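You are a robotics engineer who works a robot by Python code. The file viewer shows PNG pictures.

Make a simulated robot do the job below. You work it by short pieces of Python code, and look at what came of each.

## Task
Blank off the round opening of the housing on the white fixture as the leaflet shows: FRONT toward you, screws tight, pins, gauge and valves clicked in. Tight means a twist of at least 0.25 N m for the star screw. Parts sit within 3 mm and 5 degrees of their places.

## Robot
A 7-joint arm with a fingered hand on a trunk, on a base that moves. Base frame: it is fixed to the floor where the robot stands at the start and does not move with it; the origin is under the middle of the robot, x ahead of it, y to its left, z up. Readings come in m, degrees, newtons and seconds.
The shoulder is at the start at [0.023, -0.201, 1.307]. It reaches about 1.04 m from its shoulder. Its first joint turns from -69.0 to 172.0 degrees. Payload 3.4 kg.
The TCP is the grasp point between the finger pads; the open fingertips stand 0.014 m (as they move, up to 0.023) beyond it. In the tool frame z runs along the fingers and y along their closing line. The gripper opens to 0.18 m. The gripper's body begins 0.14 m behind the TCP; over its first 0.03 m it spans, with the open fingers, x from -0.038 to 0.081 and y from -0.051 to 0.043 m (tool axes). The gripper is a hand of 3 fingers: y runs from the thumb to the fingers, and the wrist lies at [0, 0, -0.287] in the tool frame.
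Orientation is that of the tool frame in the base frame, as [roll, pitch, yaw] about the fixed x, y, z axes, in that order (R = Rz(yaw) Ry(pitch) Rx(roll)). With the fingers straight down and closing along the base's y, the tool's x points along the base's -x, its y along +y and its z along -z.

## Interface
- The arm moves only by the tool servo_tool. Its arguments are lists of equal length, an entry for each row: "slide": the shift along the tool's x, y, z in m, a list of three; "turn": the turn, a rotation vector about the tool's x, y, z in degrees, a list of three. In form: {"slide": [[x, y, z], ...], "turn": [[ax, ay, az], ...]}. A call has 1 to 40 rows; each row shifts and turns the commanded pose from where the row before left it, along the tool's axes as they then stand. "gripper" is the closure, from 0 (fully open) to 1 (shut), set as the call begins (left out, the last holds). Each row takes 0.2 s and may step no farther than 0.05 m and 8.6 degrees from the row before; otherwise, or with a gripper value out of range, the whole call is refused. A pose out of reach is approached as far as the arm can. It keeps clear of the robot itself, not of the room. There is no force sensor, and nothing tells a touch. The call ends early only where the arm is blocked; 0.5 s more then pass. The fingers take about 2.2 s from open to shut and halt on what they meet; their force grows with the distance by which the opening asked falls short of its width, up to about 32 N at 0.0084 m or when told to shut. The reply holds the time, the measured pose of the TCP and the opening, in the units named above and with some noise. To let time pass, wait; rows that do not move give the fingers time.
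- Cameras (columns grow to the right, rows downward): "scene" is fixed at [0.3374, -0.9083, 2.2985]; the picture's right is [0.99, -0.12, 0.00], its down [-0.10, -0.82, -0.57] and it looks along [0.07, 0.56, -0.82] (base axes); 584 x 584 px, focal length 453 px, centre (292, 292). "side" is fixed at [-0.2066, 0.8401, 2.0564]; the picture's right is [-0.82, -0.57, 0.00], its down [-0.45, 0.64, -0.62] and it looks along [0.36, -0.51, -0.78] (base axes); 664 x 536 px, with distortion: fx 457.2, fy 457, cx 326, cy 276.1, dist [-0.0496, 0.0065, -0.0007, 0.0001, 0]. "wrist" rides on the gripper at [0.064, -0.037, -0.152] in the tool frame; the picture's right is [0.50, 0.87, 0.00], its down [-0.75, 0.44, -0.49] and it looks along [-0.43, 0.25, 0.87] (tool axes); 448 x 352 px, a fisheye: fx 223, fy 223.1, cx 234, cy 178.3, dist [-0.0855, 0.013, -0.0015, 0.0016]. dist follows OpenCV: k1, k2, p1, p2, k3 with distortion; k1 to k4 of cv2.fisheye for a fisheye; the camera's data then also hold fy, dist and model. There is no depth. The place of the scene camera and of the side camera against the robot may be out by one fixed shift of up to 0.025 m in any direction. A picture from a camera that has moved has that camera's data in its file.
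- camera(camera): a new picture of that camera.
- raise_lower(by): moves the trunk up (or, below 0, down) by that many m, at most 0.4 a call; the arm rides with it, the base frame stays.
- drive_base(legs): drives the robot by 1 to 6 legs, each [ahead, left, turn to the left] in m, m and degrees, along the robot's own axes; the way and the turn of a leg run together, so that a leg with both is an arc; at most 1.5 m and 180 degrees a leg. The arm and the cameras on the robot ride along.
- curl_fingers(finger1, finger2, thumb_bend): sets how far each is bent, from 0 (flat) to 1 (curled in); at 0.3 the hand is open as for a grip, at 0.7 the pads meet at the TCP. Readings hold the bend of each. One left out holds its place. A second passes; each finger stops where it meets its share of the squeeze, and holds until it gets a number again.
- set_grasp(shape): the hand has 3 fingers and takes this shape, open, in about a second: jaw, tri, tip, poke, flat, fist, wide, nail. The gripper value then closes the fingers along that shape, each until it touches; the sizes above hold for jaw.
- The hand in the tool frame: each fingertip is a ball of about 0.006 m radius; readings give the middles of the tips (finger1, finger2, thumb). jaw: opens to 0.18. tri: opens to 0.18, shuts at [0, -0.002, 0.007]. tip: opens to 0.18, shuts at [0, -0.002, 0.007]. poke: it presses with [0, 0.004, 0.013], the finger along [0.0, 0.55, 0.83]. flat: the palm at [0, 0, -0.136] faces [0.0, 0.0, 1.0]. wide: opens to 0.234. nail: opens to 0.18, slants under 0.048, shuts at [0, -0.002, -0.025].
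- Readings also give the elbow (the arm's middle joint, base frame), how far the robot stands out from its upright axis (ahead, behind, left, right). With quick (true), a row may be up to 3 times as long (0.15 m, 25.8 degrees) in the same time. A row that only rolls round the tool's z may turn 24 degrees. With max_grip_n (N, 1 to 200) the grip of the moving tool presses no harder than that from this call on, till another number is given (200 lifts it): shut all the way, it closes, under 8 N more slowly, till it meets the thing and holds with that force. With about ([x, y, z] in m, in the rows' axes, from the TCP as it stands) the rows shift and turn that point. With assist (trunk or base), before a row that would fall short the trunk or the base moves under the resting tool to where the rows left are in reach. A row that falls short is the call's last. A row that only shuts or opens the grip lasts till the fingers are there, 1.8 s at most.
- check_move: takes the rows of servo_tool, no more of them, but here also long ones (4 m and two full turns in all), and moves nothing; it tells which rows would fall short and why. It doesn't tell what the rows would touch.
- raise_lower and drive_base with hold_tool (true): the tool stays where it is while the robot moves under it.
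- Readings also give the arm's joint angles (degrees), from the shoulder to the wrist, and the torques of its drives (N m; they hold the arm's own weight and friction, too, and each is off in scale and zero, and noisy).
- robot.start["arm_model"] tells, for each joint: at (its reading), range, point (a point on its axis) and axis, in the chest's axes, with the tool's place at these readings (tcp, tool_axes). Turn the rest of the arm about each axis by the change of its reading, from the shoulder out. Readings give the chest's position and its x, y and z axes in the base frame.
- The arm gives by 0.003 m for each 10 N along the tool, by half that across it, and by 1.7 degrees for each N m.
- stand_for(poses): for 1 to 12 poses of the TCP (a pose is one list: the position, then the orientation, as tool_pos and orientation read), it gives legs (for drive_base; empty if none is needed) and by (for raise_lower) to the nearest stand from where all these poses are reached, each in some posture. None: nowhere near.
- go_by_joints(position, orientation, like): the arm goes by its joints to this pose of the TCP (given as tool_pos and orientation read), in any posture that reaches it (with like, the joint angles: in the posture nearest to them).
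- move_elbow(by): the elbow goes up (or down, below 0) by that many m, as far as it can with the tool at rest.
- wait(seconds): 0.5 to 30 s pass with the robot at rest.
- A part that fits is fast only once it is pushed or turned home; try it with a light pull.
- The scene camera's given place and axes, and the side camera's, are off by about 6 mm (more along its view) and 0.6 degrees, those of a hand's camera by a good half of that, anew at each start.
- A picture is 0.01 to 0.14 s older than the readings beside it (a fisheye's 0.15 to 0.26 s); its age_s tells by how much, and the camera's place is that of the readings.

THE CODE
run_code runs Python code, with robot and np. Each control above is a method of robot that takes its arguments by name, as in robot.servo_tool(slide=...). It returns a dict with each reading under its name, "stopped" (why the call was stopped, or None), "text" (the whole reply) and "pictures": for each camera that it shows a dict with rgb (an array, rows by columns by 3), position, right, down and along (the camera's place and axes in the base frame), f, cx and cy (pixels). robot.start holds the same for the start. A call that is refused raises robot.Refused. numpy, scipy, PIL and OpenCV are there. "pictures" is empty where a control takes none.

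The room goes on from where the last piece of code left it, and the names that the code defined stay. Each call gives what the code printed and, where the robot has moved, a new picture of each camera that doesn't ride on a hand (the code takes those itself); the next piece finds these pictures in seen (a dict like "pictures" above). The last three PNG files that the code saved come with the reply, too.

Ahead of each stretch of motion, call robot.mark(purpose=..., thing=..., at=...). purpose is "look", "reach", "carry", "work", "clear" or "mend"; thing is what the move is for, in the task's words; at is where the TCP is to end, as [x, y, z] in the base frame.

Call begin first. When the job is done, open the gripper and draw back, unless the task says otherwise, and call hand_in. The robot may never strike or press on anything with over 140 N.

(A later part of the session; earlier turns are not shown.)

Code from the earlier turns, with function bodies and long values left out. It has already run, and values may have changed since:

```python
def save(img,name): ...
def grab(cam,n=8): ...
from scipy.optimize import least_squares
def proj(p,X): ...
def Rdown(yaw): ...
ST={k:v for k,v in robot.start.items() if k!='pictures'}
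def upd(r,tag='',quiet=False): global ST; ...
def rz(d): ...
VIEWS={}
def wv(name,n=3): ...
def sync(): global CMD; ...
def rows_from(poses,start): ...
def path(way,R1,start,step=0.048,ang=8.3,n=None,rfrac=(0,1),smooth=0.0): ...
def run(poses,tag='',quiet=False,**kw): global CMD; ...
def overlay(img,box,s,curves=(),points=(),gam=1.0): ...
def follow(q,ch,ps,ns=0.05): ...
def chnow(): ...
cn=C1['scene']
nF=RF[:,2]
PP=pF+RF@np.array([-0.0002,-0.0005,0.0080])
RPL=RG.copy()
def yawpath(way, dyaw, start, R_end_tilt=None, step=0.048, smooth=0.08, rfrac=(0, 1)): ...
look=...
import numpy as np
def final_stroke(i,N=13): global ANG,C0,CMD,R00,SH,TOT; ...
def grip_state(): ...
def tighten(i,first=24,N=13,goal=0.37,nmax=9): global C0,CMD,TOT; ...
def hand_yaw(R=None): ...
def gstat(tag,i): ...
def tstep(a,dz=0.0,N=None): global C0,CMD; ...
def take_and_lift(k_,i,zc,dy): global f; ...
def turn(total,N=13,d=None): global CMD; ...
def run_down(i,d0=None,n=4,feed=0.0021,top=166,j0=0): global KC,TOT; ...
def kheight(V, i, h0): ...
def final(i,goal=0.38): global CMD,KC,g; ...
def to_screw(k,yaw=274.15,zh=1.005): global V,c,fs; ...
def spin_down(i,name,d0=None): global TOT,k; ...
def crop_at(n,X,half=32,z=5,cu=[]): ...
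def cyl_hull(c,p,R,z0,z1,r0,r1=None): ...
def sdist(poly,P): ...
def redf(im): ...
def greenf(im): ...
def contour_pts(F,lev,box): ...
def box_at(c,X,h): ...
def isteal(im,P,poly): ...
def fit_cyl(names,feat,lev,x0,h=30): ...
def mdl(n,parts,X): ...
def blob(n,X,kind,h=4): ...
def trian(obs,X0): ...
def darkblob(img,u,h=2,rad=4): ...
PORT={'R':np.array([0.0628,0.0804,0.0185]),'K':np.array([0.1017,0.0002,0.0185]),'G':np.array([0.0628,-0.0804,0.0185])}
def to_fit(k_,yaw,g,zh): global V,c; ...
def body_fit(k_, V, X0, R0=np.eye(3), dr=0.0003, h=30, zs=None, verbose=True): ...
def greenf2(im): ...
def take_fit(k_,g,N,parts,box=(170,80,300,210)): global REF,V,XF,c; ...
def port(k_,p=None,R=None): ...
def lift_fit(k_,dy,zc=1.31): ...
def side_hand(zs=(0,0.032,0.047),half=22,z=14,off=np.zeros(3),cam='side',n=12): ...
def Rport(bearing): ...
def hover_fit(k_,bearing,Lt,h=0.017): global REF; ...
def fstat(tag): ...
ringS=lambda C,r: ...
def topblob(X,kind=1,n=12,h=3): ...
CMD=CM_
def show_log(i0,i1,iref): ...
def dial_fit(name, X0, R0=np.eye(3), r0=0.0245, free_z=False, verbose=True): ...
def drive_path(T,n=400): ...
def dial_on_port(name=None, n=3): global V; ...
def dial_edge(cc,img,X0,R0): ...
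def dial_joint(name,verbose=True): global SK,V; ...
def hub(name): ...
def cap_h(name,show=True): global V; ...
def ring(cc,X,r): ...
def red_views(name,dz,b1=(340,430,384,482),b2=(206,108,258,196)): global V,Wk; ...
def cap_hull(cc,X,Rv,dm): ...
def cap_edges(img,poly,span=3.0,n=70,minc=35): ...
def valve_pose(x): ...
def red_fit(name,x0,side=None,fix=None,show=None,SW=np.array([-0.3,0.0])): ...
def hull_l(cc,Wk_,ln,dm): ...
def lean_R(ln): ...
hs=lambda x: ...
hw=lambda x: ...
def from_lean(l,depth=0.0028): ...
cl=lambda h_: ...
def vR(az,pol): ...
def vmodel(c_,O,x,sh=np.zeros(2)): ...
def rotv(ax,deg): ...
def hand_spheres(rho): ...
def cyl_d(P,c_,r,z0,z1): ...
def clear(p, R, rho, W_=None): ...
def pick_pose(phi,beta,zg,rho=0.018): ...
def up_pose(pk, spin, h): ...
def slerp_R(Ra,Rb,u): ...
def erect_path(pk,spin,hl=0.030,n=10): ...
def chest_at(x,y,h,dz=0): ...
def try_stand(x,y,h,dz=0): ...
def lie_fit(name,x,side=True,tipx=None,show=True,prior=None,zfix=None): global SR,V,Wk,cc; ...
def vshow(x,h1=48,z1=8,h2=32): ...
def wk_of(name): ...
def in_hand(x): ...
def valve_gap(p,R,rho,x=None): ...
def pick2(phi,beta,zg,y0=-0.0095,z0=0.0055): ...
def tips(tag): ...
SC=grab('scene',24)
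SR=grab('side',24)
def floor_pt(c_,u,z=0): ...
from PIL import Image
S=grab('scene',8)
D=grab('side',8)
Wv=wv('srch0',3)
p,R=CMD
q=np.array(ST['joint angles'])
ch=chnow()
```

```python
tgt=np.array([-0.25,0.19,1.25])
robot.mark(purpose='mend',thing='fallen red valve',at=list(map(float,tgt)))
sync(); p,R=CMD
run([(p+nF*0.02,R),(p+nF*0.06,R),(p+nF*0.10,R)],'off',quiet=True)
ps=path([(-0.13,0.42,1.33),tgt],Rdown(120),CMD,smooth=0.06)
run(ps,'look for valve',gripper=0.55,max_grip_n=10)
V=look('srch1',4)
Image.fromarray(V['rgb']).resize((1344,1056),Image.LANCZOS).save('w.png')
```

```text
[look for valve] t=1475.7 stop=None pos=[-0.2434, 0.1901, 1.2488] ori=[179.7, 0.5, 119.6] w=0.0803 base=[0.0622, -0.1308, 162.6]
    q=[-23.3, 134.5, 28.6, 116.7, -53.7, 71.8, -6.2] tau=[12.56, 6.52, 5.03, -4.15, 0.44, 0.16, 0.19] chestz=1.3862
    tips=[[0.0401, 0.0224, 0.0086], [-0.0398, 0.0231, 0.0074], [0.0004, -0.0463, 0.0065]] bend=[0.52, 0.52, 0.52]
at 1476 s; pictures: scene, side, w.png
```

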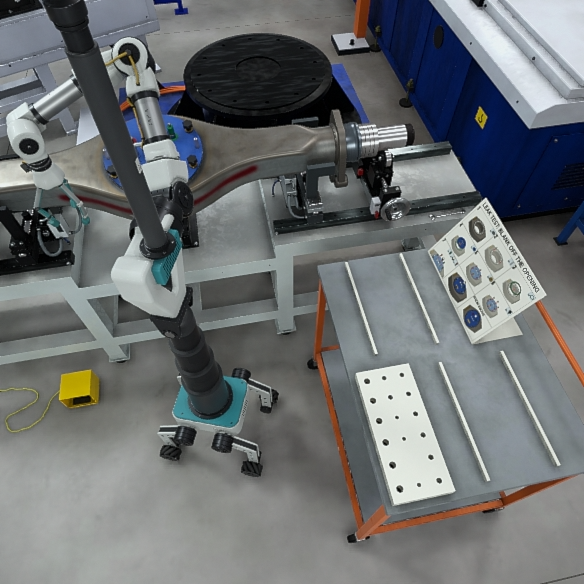

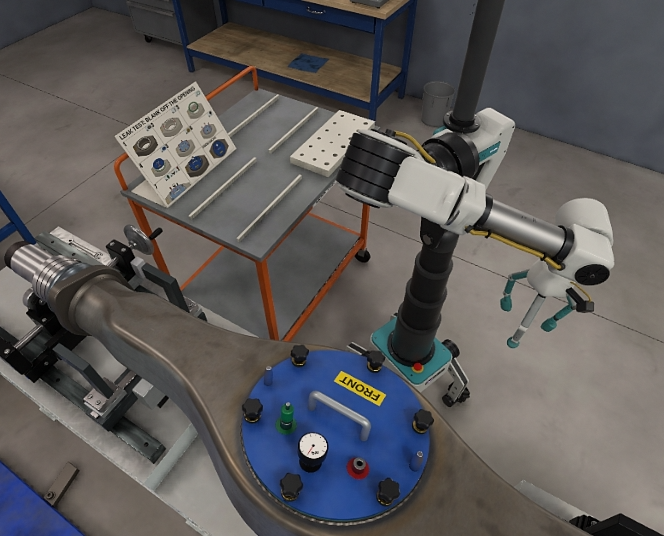

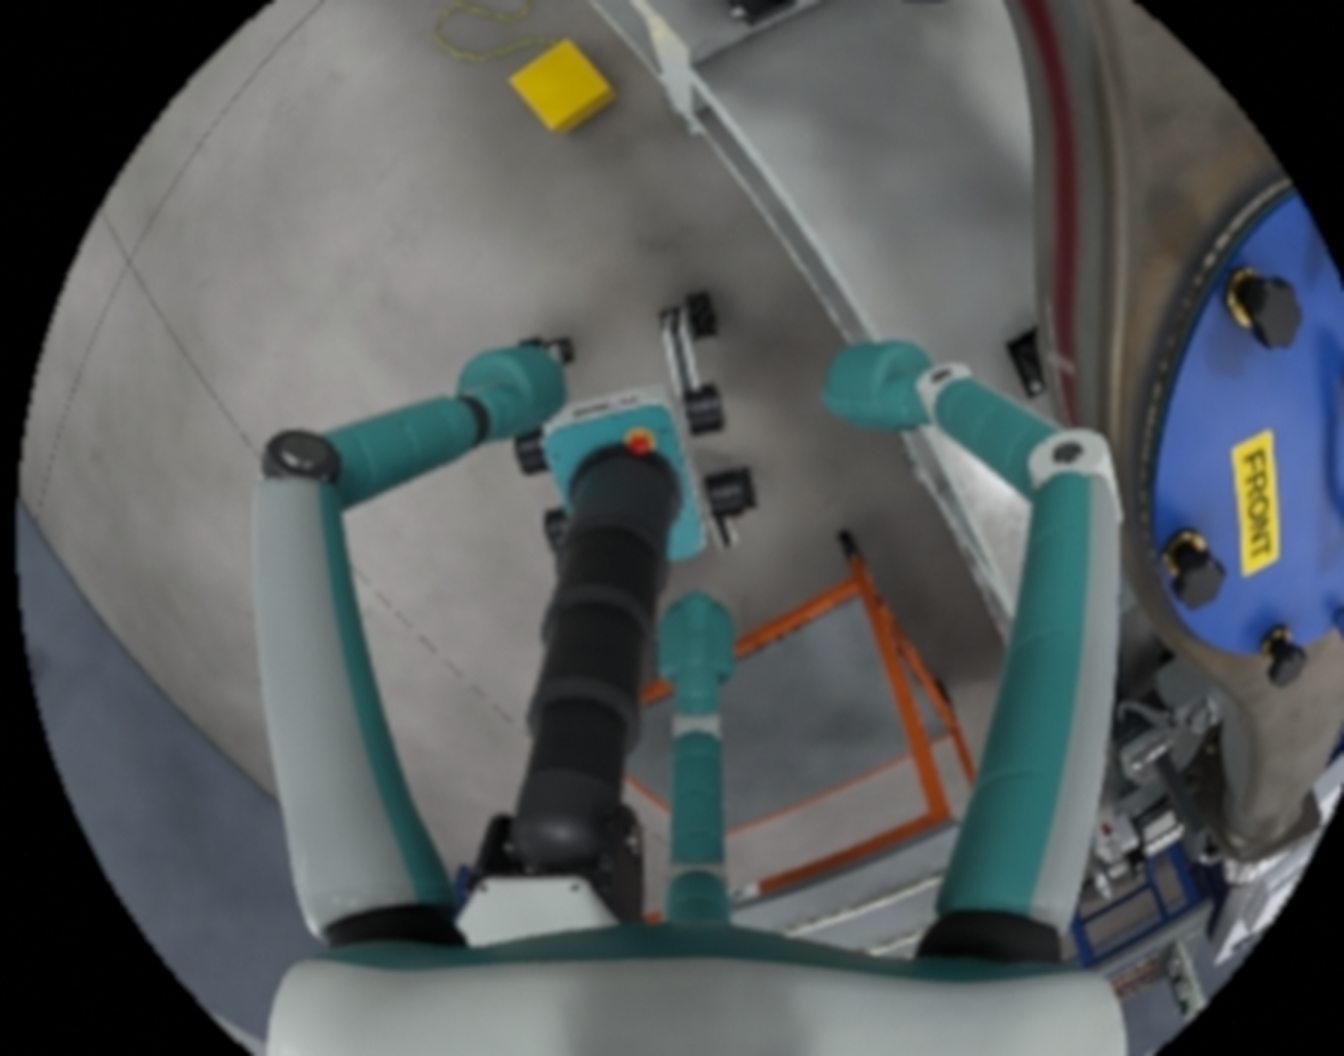

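```python
V=wv('srch1',16); S=grab('scene',16); D=grab('side',16)
def redmap(q):
    f=q['f32']; return (f[...,0]-0.5*(f[...,1]+f[...,2]))/(f.mean(2)+25)
def showred(q,name,k):
    f=q['f32']; g=255*(f/255)**0.6
    m=g.mean(2,keepdims=True); o=np.clip(m+(g-m)*3.0,0,255).astype(np.uint8)
    Image.fromarray(o).resize((o.shape[1]*k,o.shape[0]*k),Image.BICUBIC).save(name)
showred(V,'w.png',3); showred(S,'s.png',2); showred(D,'d.png',2)
```

```text
at 1476 s; pictures: w.png, s.png, d.png
```

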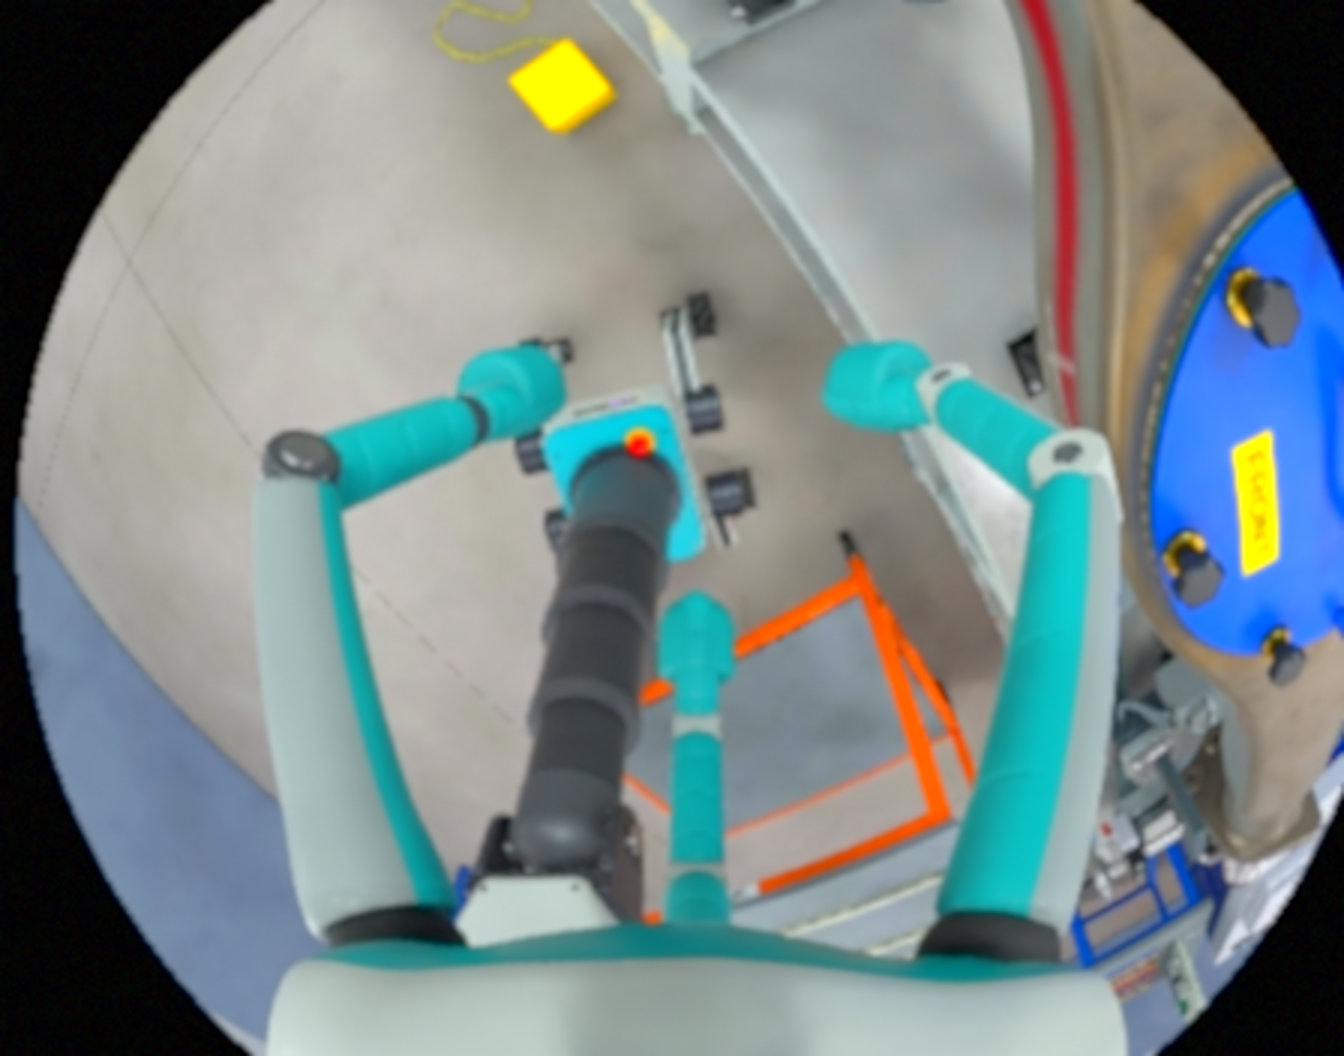

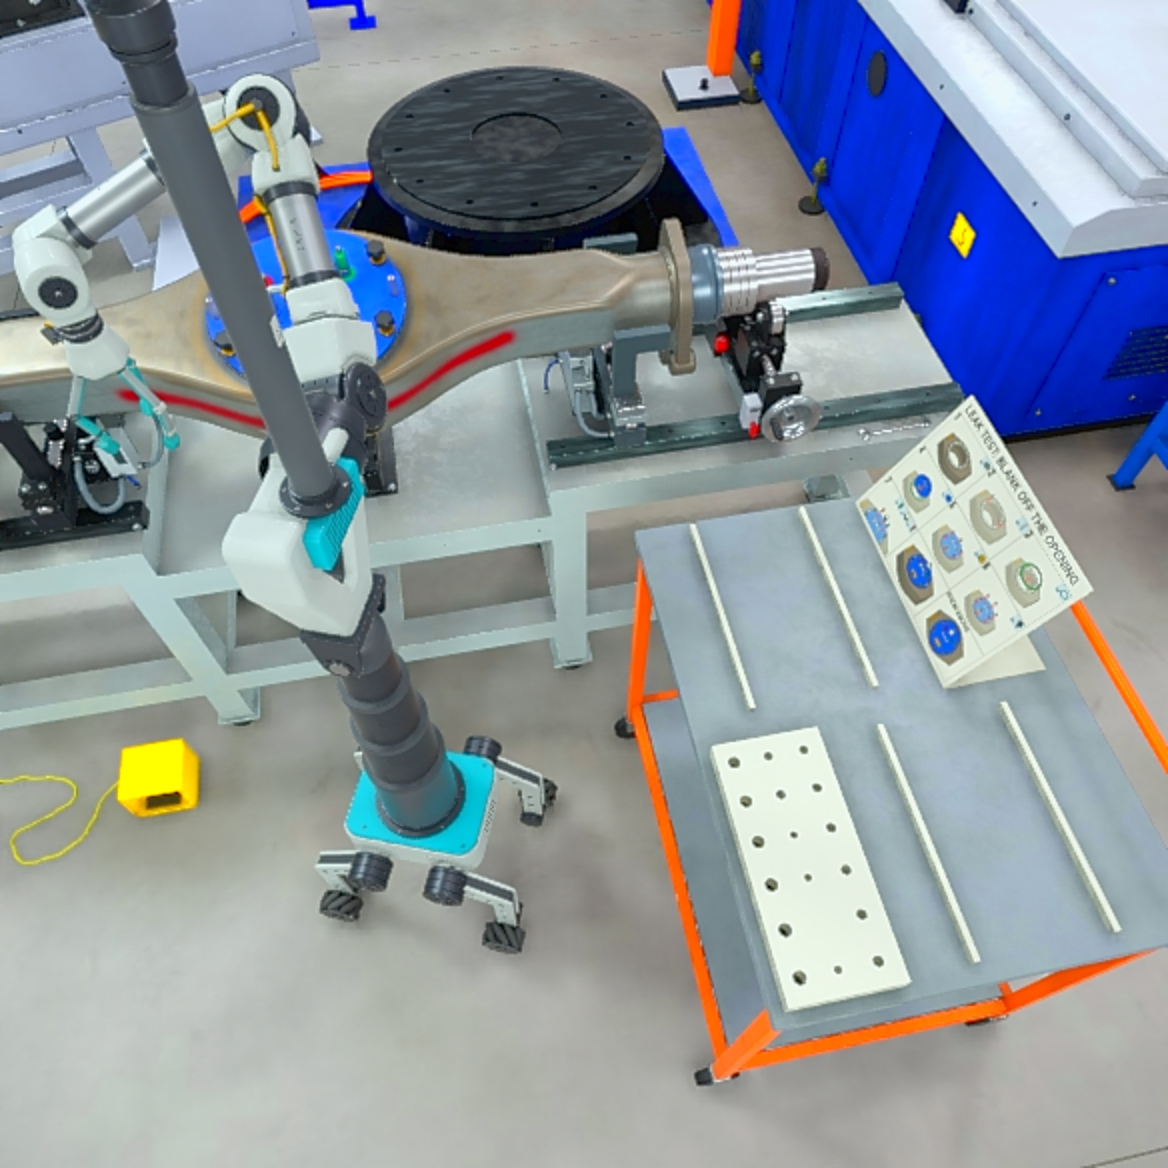

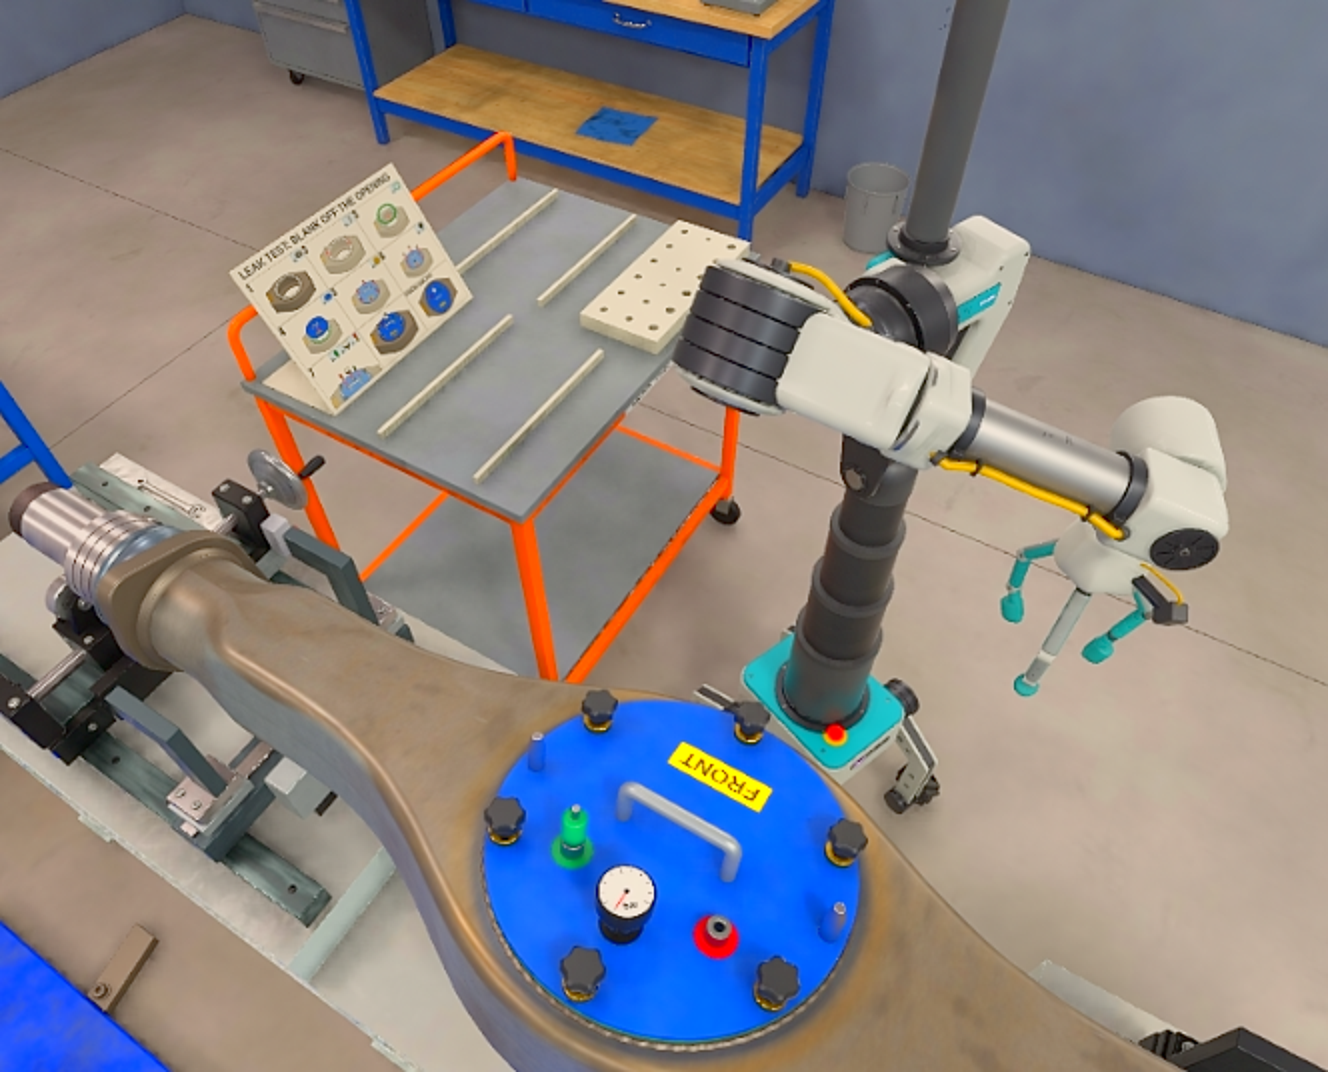

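```python
import cv2
S0=robot.start['pictures']['scene']['rgb']; D0=robot.start['pictures']['side']['rgb']
def ortho(q,c_,z,xr=(-1.2,1.4),yr=(-1.2,1.4),res=0.004):
    xs=np.arange(xr[0],xr[1],res); ys=np.arange(yr[1],yr[0],-res); X,Y=np.meshgrid(xs,ys)
    P=np.c_[X.ravel(),Y.ravel(),np.full(X.size,z)]; u=proj(c_,P); fr=((P-c_['position'])@c_['along'])>0.01
    u[~fr]=-10
    im=q['rgb'] if isinstance(q,dict) else q
    return cv2.remap(im,u[:,0].reshape(X.shape).astype(np.float32),u[:,1].reshape(X.shape).astype(np.float32),cv2.INTER_LINEAR)
o=np.hstack([ortho(S,cn,0.01),ortho(V,V,0.01)])
Image.fromarray(o).save('o.png')
Image.fromarray(np.hstack([S0,S['rgb']])).resize((584*3,int(584*1.5)),Image.LANCZOS).save('s.png')
print(list(VIEWS.keys())[-25:])
```

```text
['R_x', 'R_y', 'R_z', 'R_aa', 'R_ab', 'R_ac', 'R_ad', 'R_ae', 'R_af', 'R_ag', 'R_ah', 'R_ai', 'R_aj', 'R_ak', 'R_al', 'R_am', 'R_an', 'R_ao', 'R_ap', 'R_aq', 'R_ar', 'R_as', 'R_at', 'srch0', 'srch1']
at 1476 s; pictures: o.png, s.png
```

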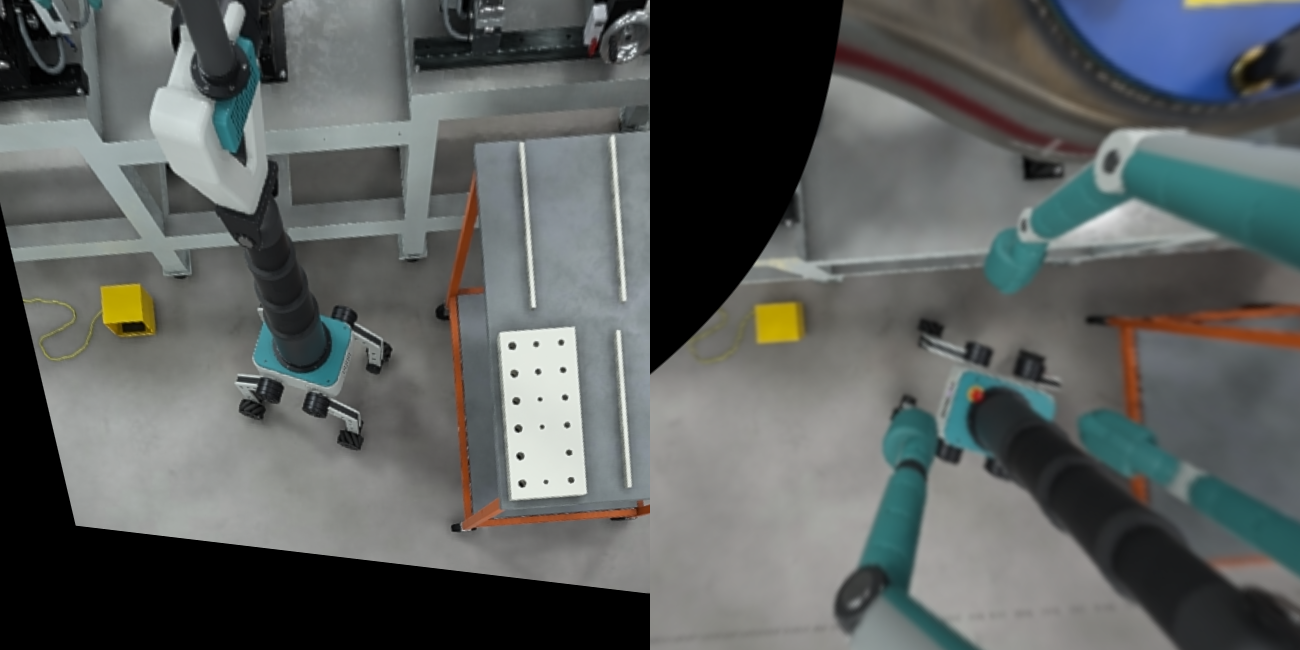

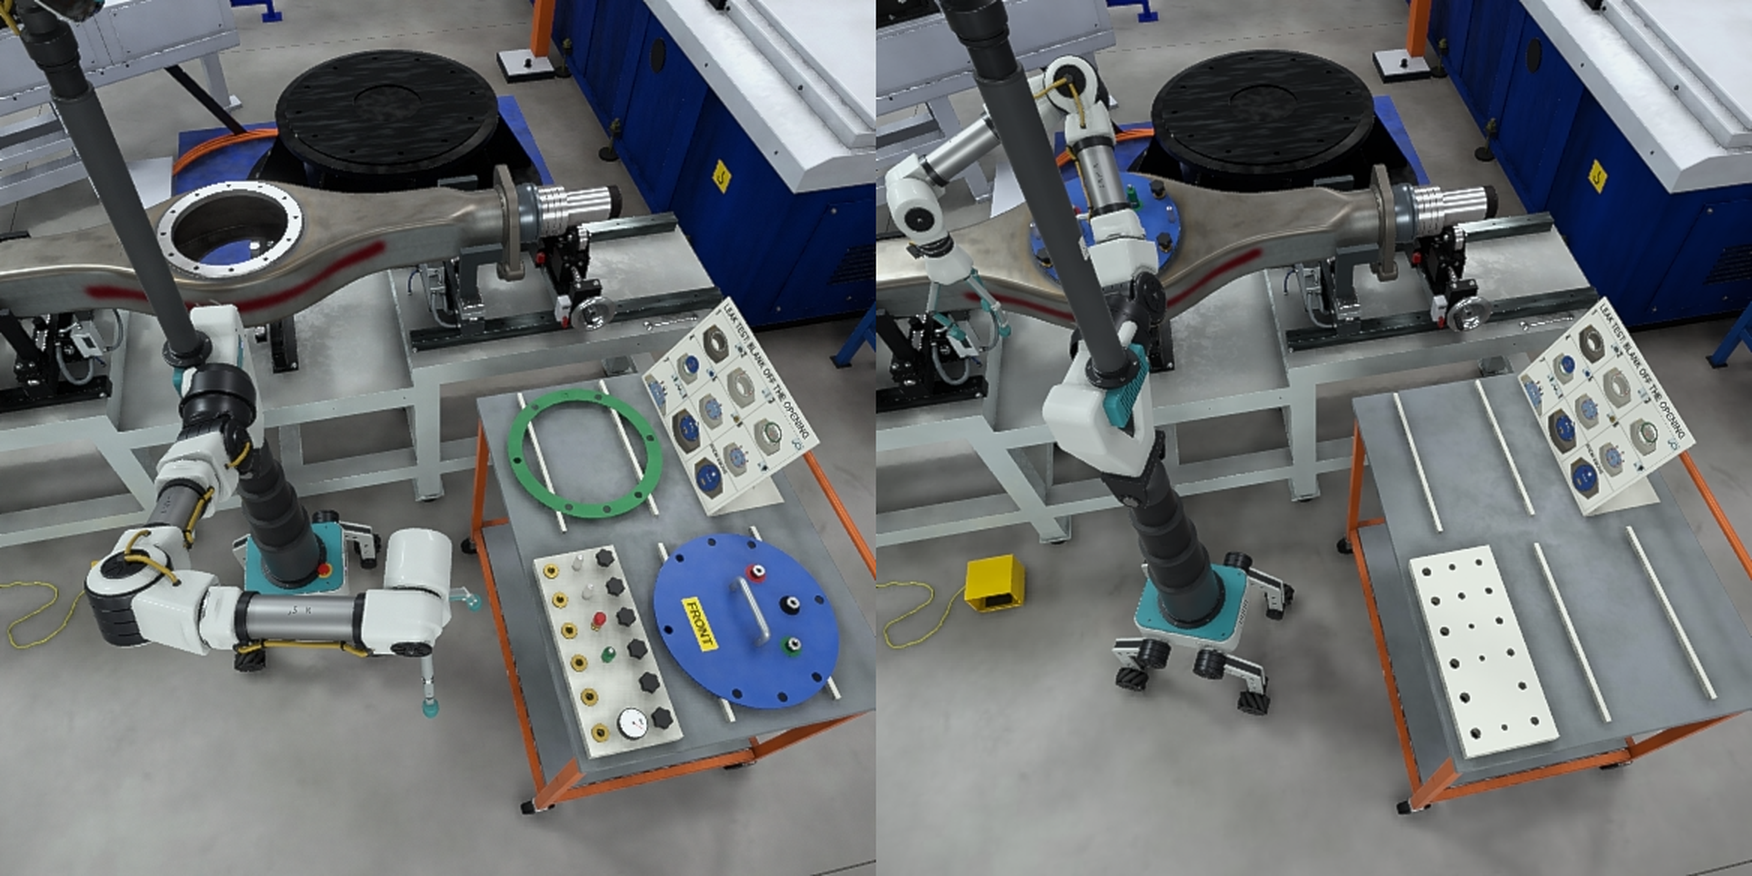

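```python
def diffim(a,b,name,k=2):
    a=cv2.GaussianBlur(a.astype(np.float32),(0,0),0.8); b=cv2.GaussianBlur(b.astype(np.float32),(0,0),0.8)
    g=np.median(a/(b+1e-3),axis=(0,1)); d=a-b*g
    o=np.clip(128+d*5,0,255).astype(np.uint8); Image.fromarray(o).resize((o.shape[1]*k,o.shape[0]*k),Image.BICUBIC).save(name)
diffim(S['f32'],S0,'s.png'); diffim(D['f32'],D0,'d.png')
ims=[VIEWS[k]['rgb'] for k in ['R_ap','R_aq','R_ar','R_as','R_at','srch0']]
Image.fromarray(np.vstack([np.hstack(ims[:3]),np.hstack(ims[3:])])).save('w.png')
print([(k,VIEWS[k]['st']['time_s']) for k in ['R_ap','R_aq','R_ar','R_as','R_at','srch0']])
```

```text
[('R_ap', 1448.9), ('R_aq', 1452.4), ('R_ar', 1458.3), ('R_as', 1465.2), ('R_at', 1465.2), ('srch0', 1465.2)]
at 1476 s; pictures: s.png, d.png, w.png
```

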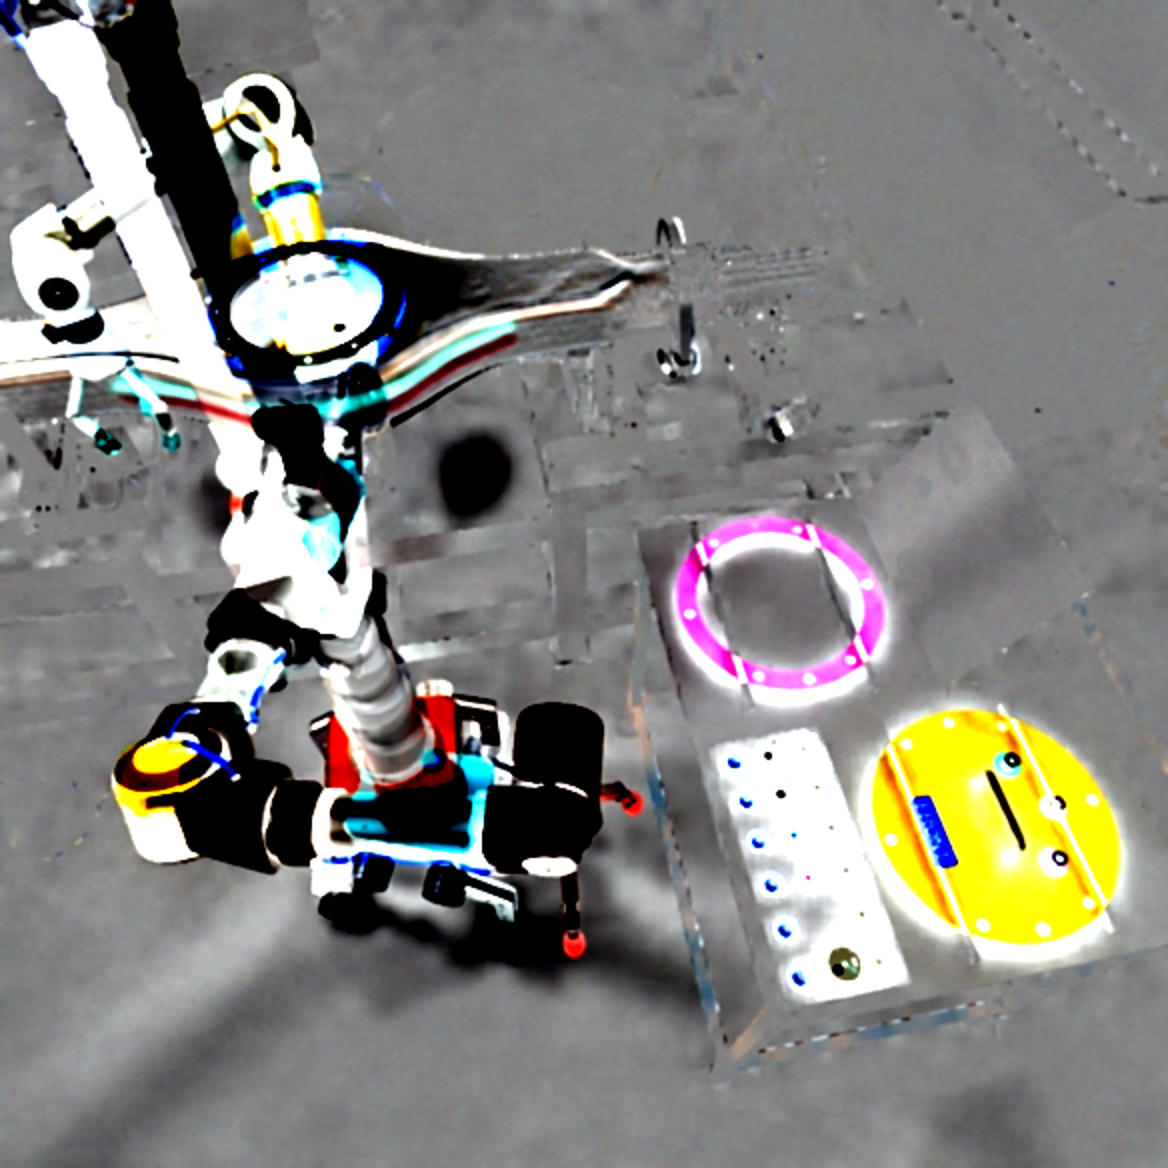

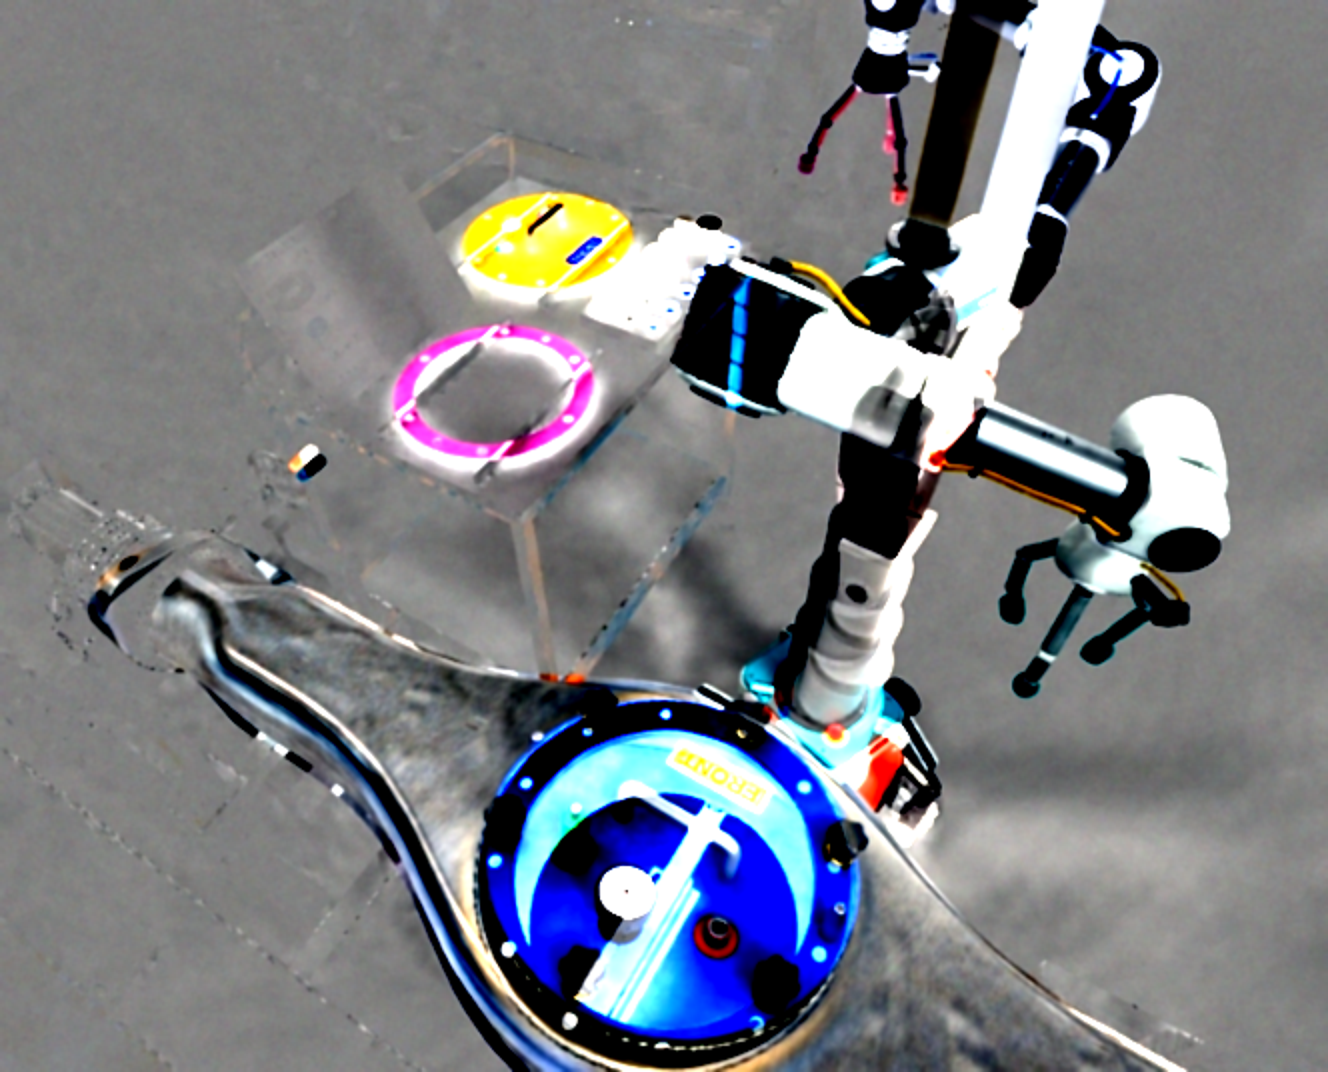

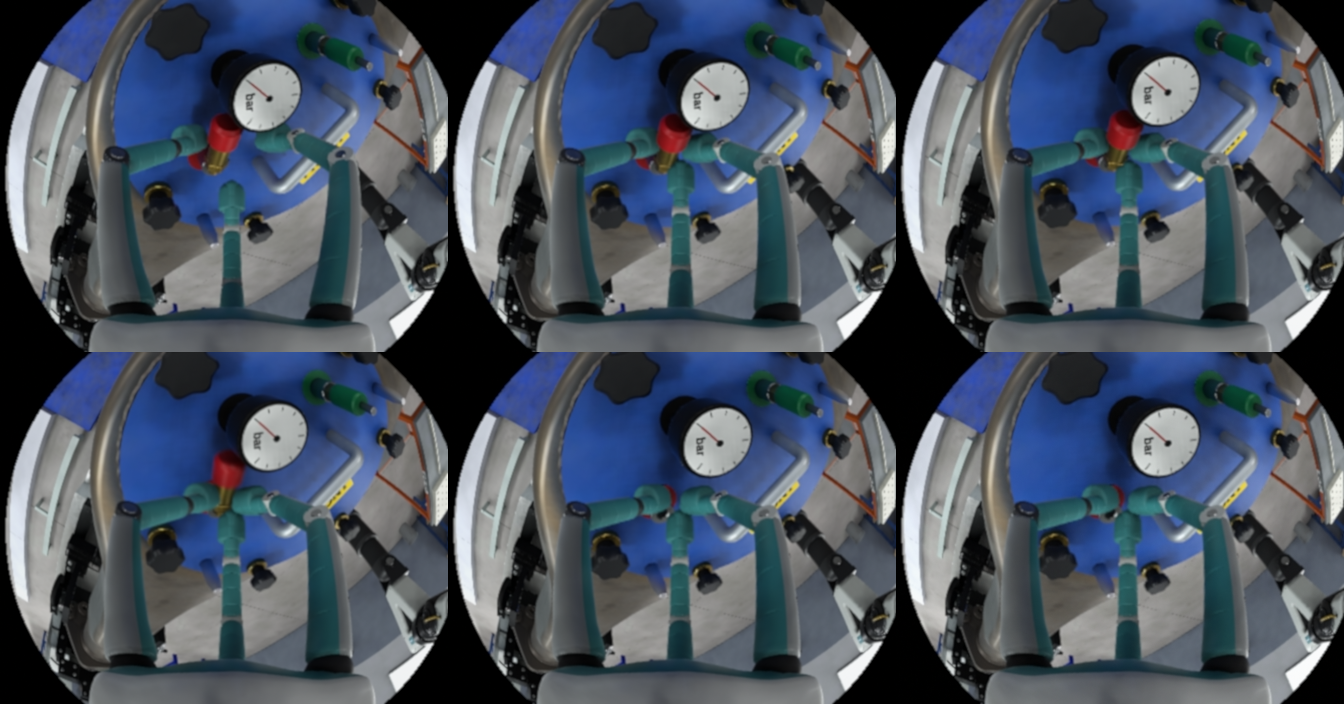

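```python
p=np.array(ST['tool_pos']); d=rz(162.6)@np.array([0,0.45,0])
robot.mark(purpose='mend',thing='fallen red valve',at=list(map(float,p+d)))
upd(robot.drive_base(legs=[[0,0.45,0]]),'drive left'); sync()
V=look('srch2',8); S=grab('scene',8); D=grab('side',8)
showred(V,'w.png',3); showred(S,'s.png',2)
```

```text
[drive left] t=1479.6 stop=None pos=[-0.3782, -0.2368, 1.2468] ori=[179.5, 0.5, 119.2] w=0.0803 base=[-0.0701, -0.5632, 162.1]
    q=[-23.5, 134.7, 28.6, 116.7, -53.6, 71.7, -6.1] tau=[12.14, 6.28, 5.01, -3.7, 0.39, 0.11, 0.21] chestz=1.3873
    tips=[[0.0401, 0.0224, 0.0086], [-0.0398, 0.0231, 0.0074], [0.0004, -0.0463, 0.0065]] bend=[0.52, 0.52, 0.52]
at 1480 s; pictures: scene, side, w.png, s.png
```

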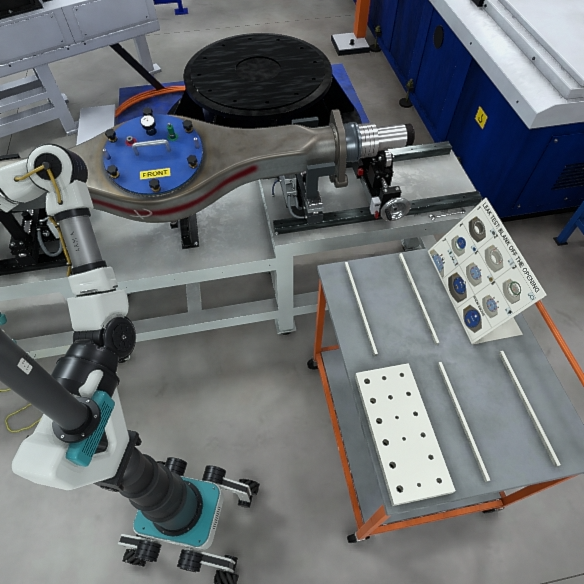

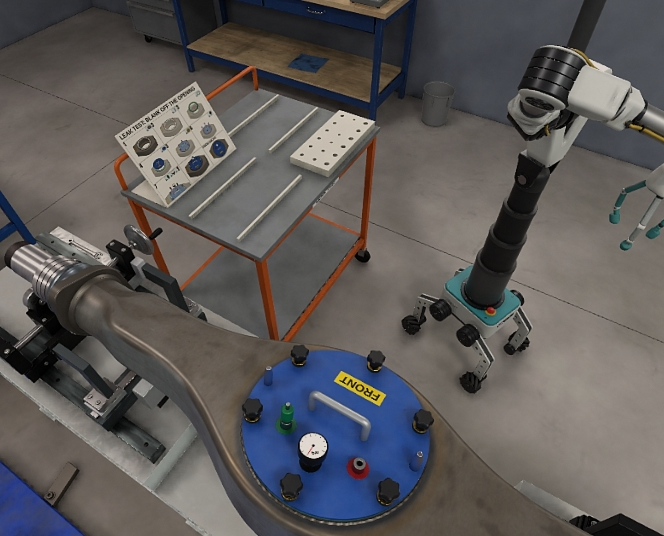

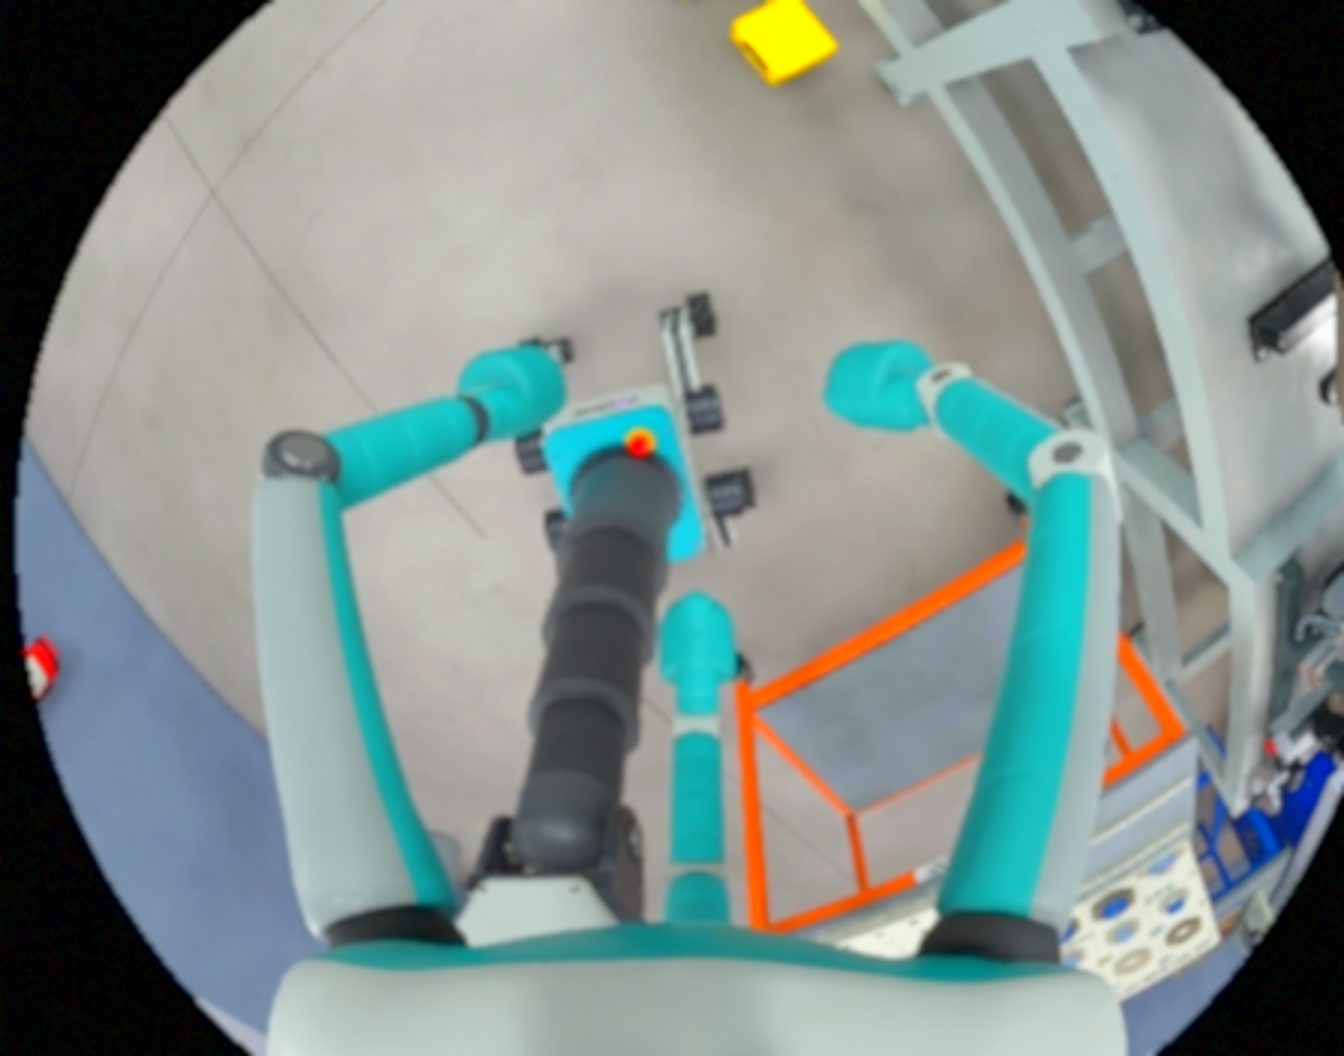

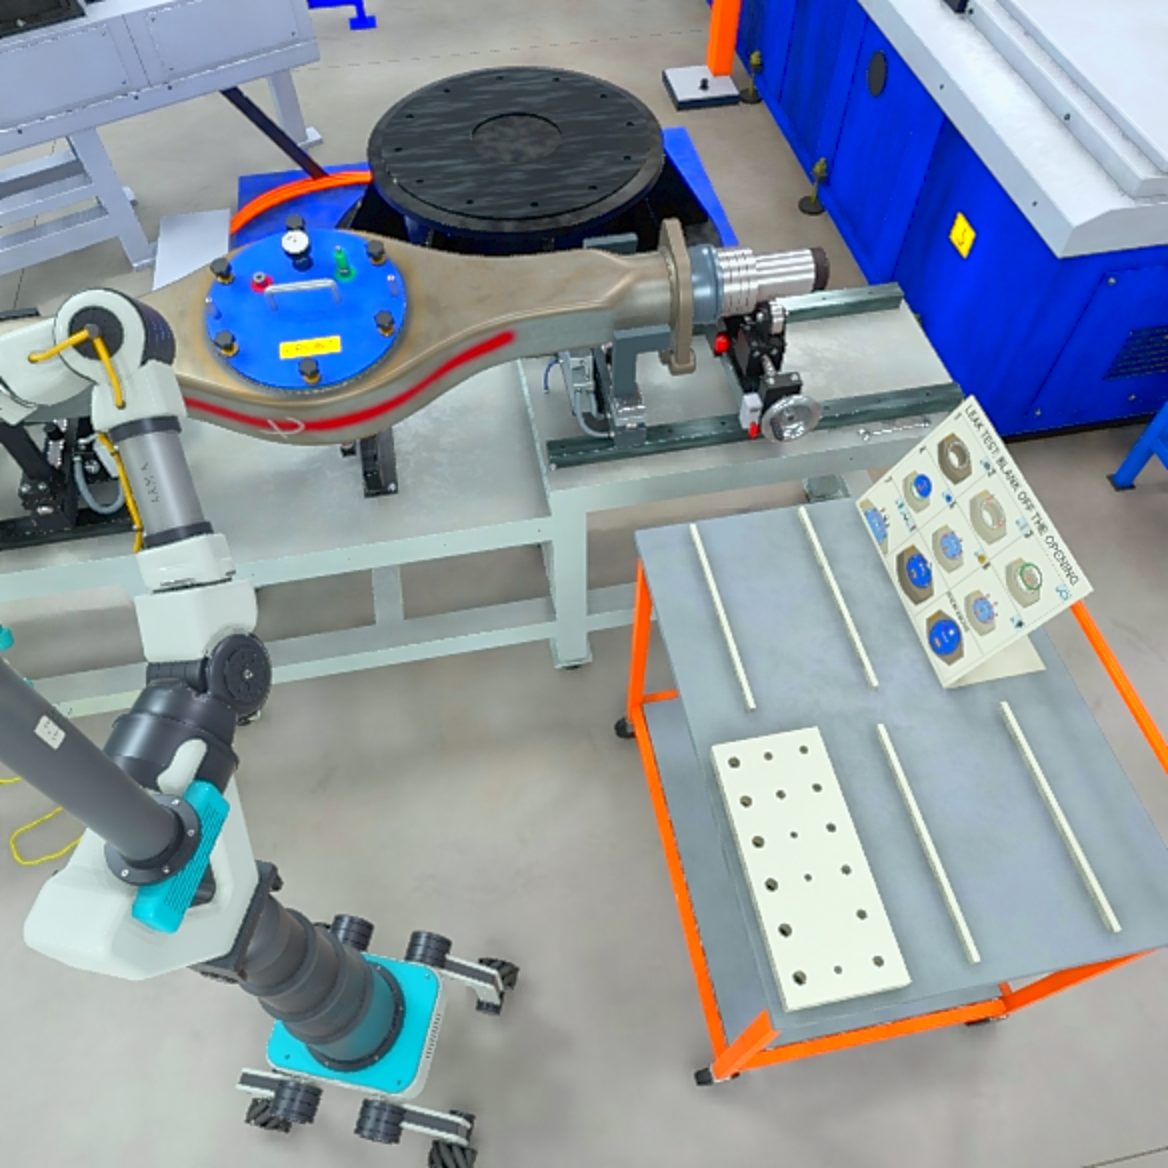

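```python
sync(); q=np.array(ST['joint angles']); ch=chnow(); print(ST['elbow'])
for yaw in (240,-120):
  for tgt in [(-0.07,-0.03,0.66)]:
    ps=yawpath([(-0.22,-0.05,1.0),tgt],yaw-119.2,CMD,None,smooth=0.12)
    qe,m,e,Q=follow(q,ch,ps)
    print(yaw,tgt,len(ps),qe.round(),round(m),round(e,4)); print(Q[::3].round())
    sl,tu=rows_from(ps,CMD); 
    try: print(robot.check_move(slide=sl,turn=tu)['text'])
    except Exception as e: print(e)
```

```text
[-0.0819, -0.0707, 1.6313]
240 (-0.07, -0.03, 0.66) 17 [  -7.   77.  -58.   83. -107.   25. -157.] 15 0.0
[[ -24.  130.   27.  118.  -58.   72.  -11.]
 [ -19.  111.   14.  123.  -77.   74.  -37.]
 [   5.  106.  -28.  121.  -87.   63.  -71.]
 [   2.  103.  -45.  115.  -95.   46.  -99.]
 [  -4.   92.  -52.  104. -106.   36. -122.]
 [  -7.   79.  -57.   87. -108.   27. -152.]]
every row is in reach
fingertips at the last pose, as now bent (base frame): [[-0.11, -0.053, 0.652], [-0.07, 0.016, 0.653], [-0.03, -0.053, 0.653]]
-120 (-0.07, -0.03, 0.66) 30 [ -10.   76.  -54.   83. -107.   26.  202.] -30 0.0
[[ -23.  132.   27.  118.  -56.   72.   -3.]
 [ -20.  125.   17.  122.  -64.   68.   20.]
 [ -15.  118.    4.  124.  -72.   66.   42.]
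 [  -7.  112.  -12.  123.  -80.   63.   62.]
 [  -2.  111.  -27.  121.  -85.   55.   81.]
 [  -3.  108.  -36.  117.  -90.   47.  104.]
 [  -6.  103.  -42.  113.  -97.   42.  128.]
 [  -7.   95.  -46.  107. -103.   38.  153.]
 [  -8.   88.  -50.   99. -108.   33.  176.]
 [ -10.   80.  -53.   88. -108.   29.  195.]]
every row is in reach
fingertips at the last pose, as now bent (base frame): [[-0.11, -0.052, 0.652], [-0.07, 0.017, 0.653], [-0.03, -0.053, 0.653]]
at 1480 s; pictures: scene, side
```

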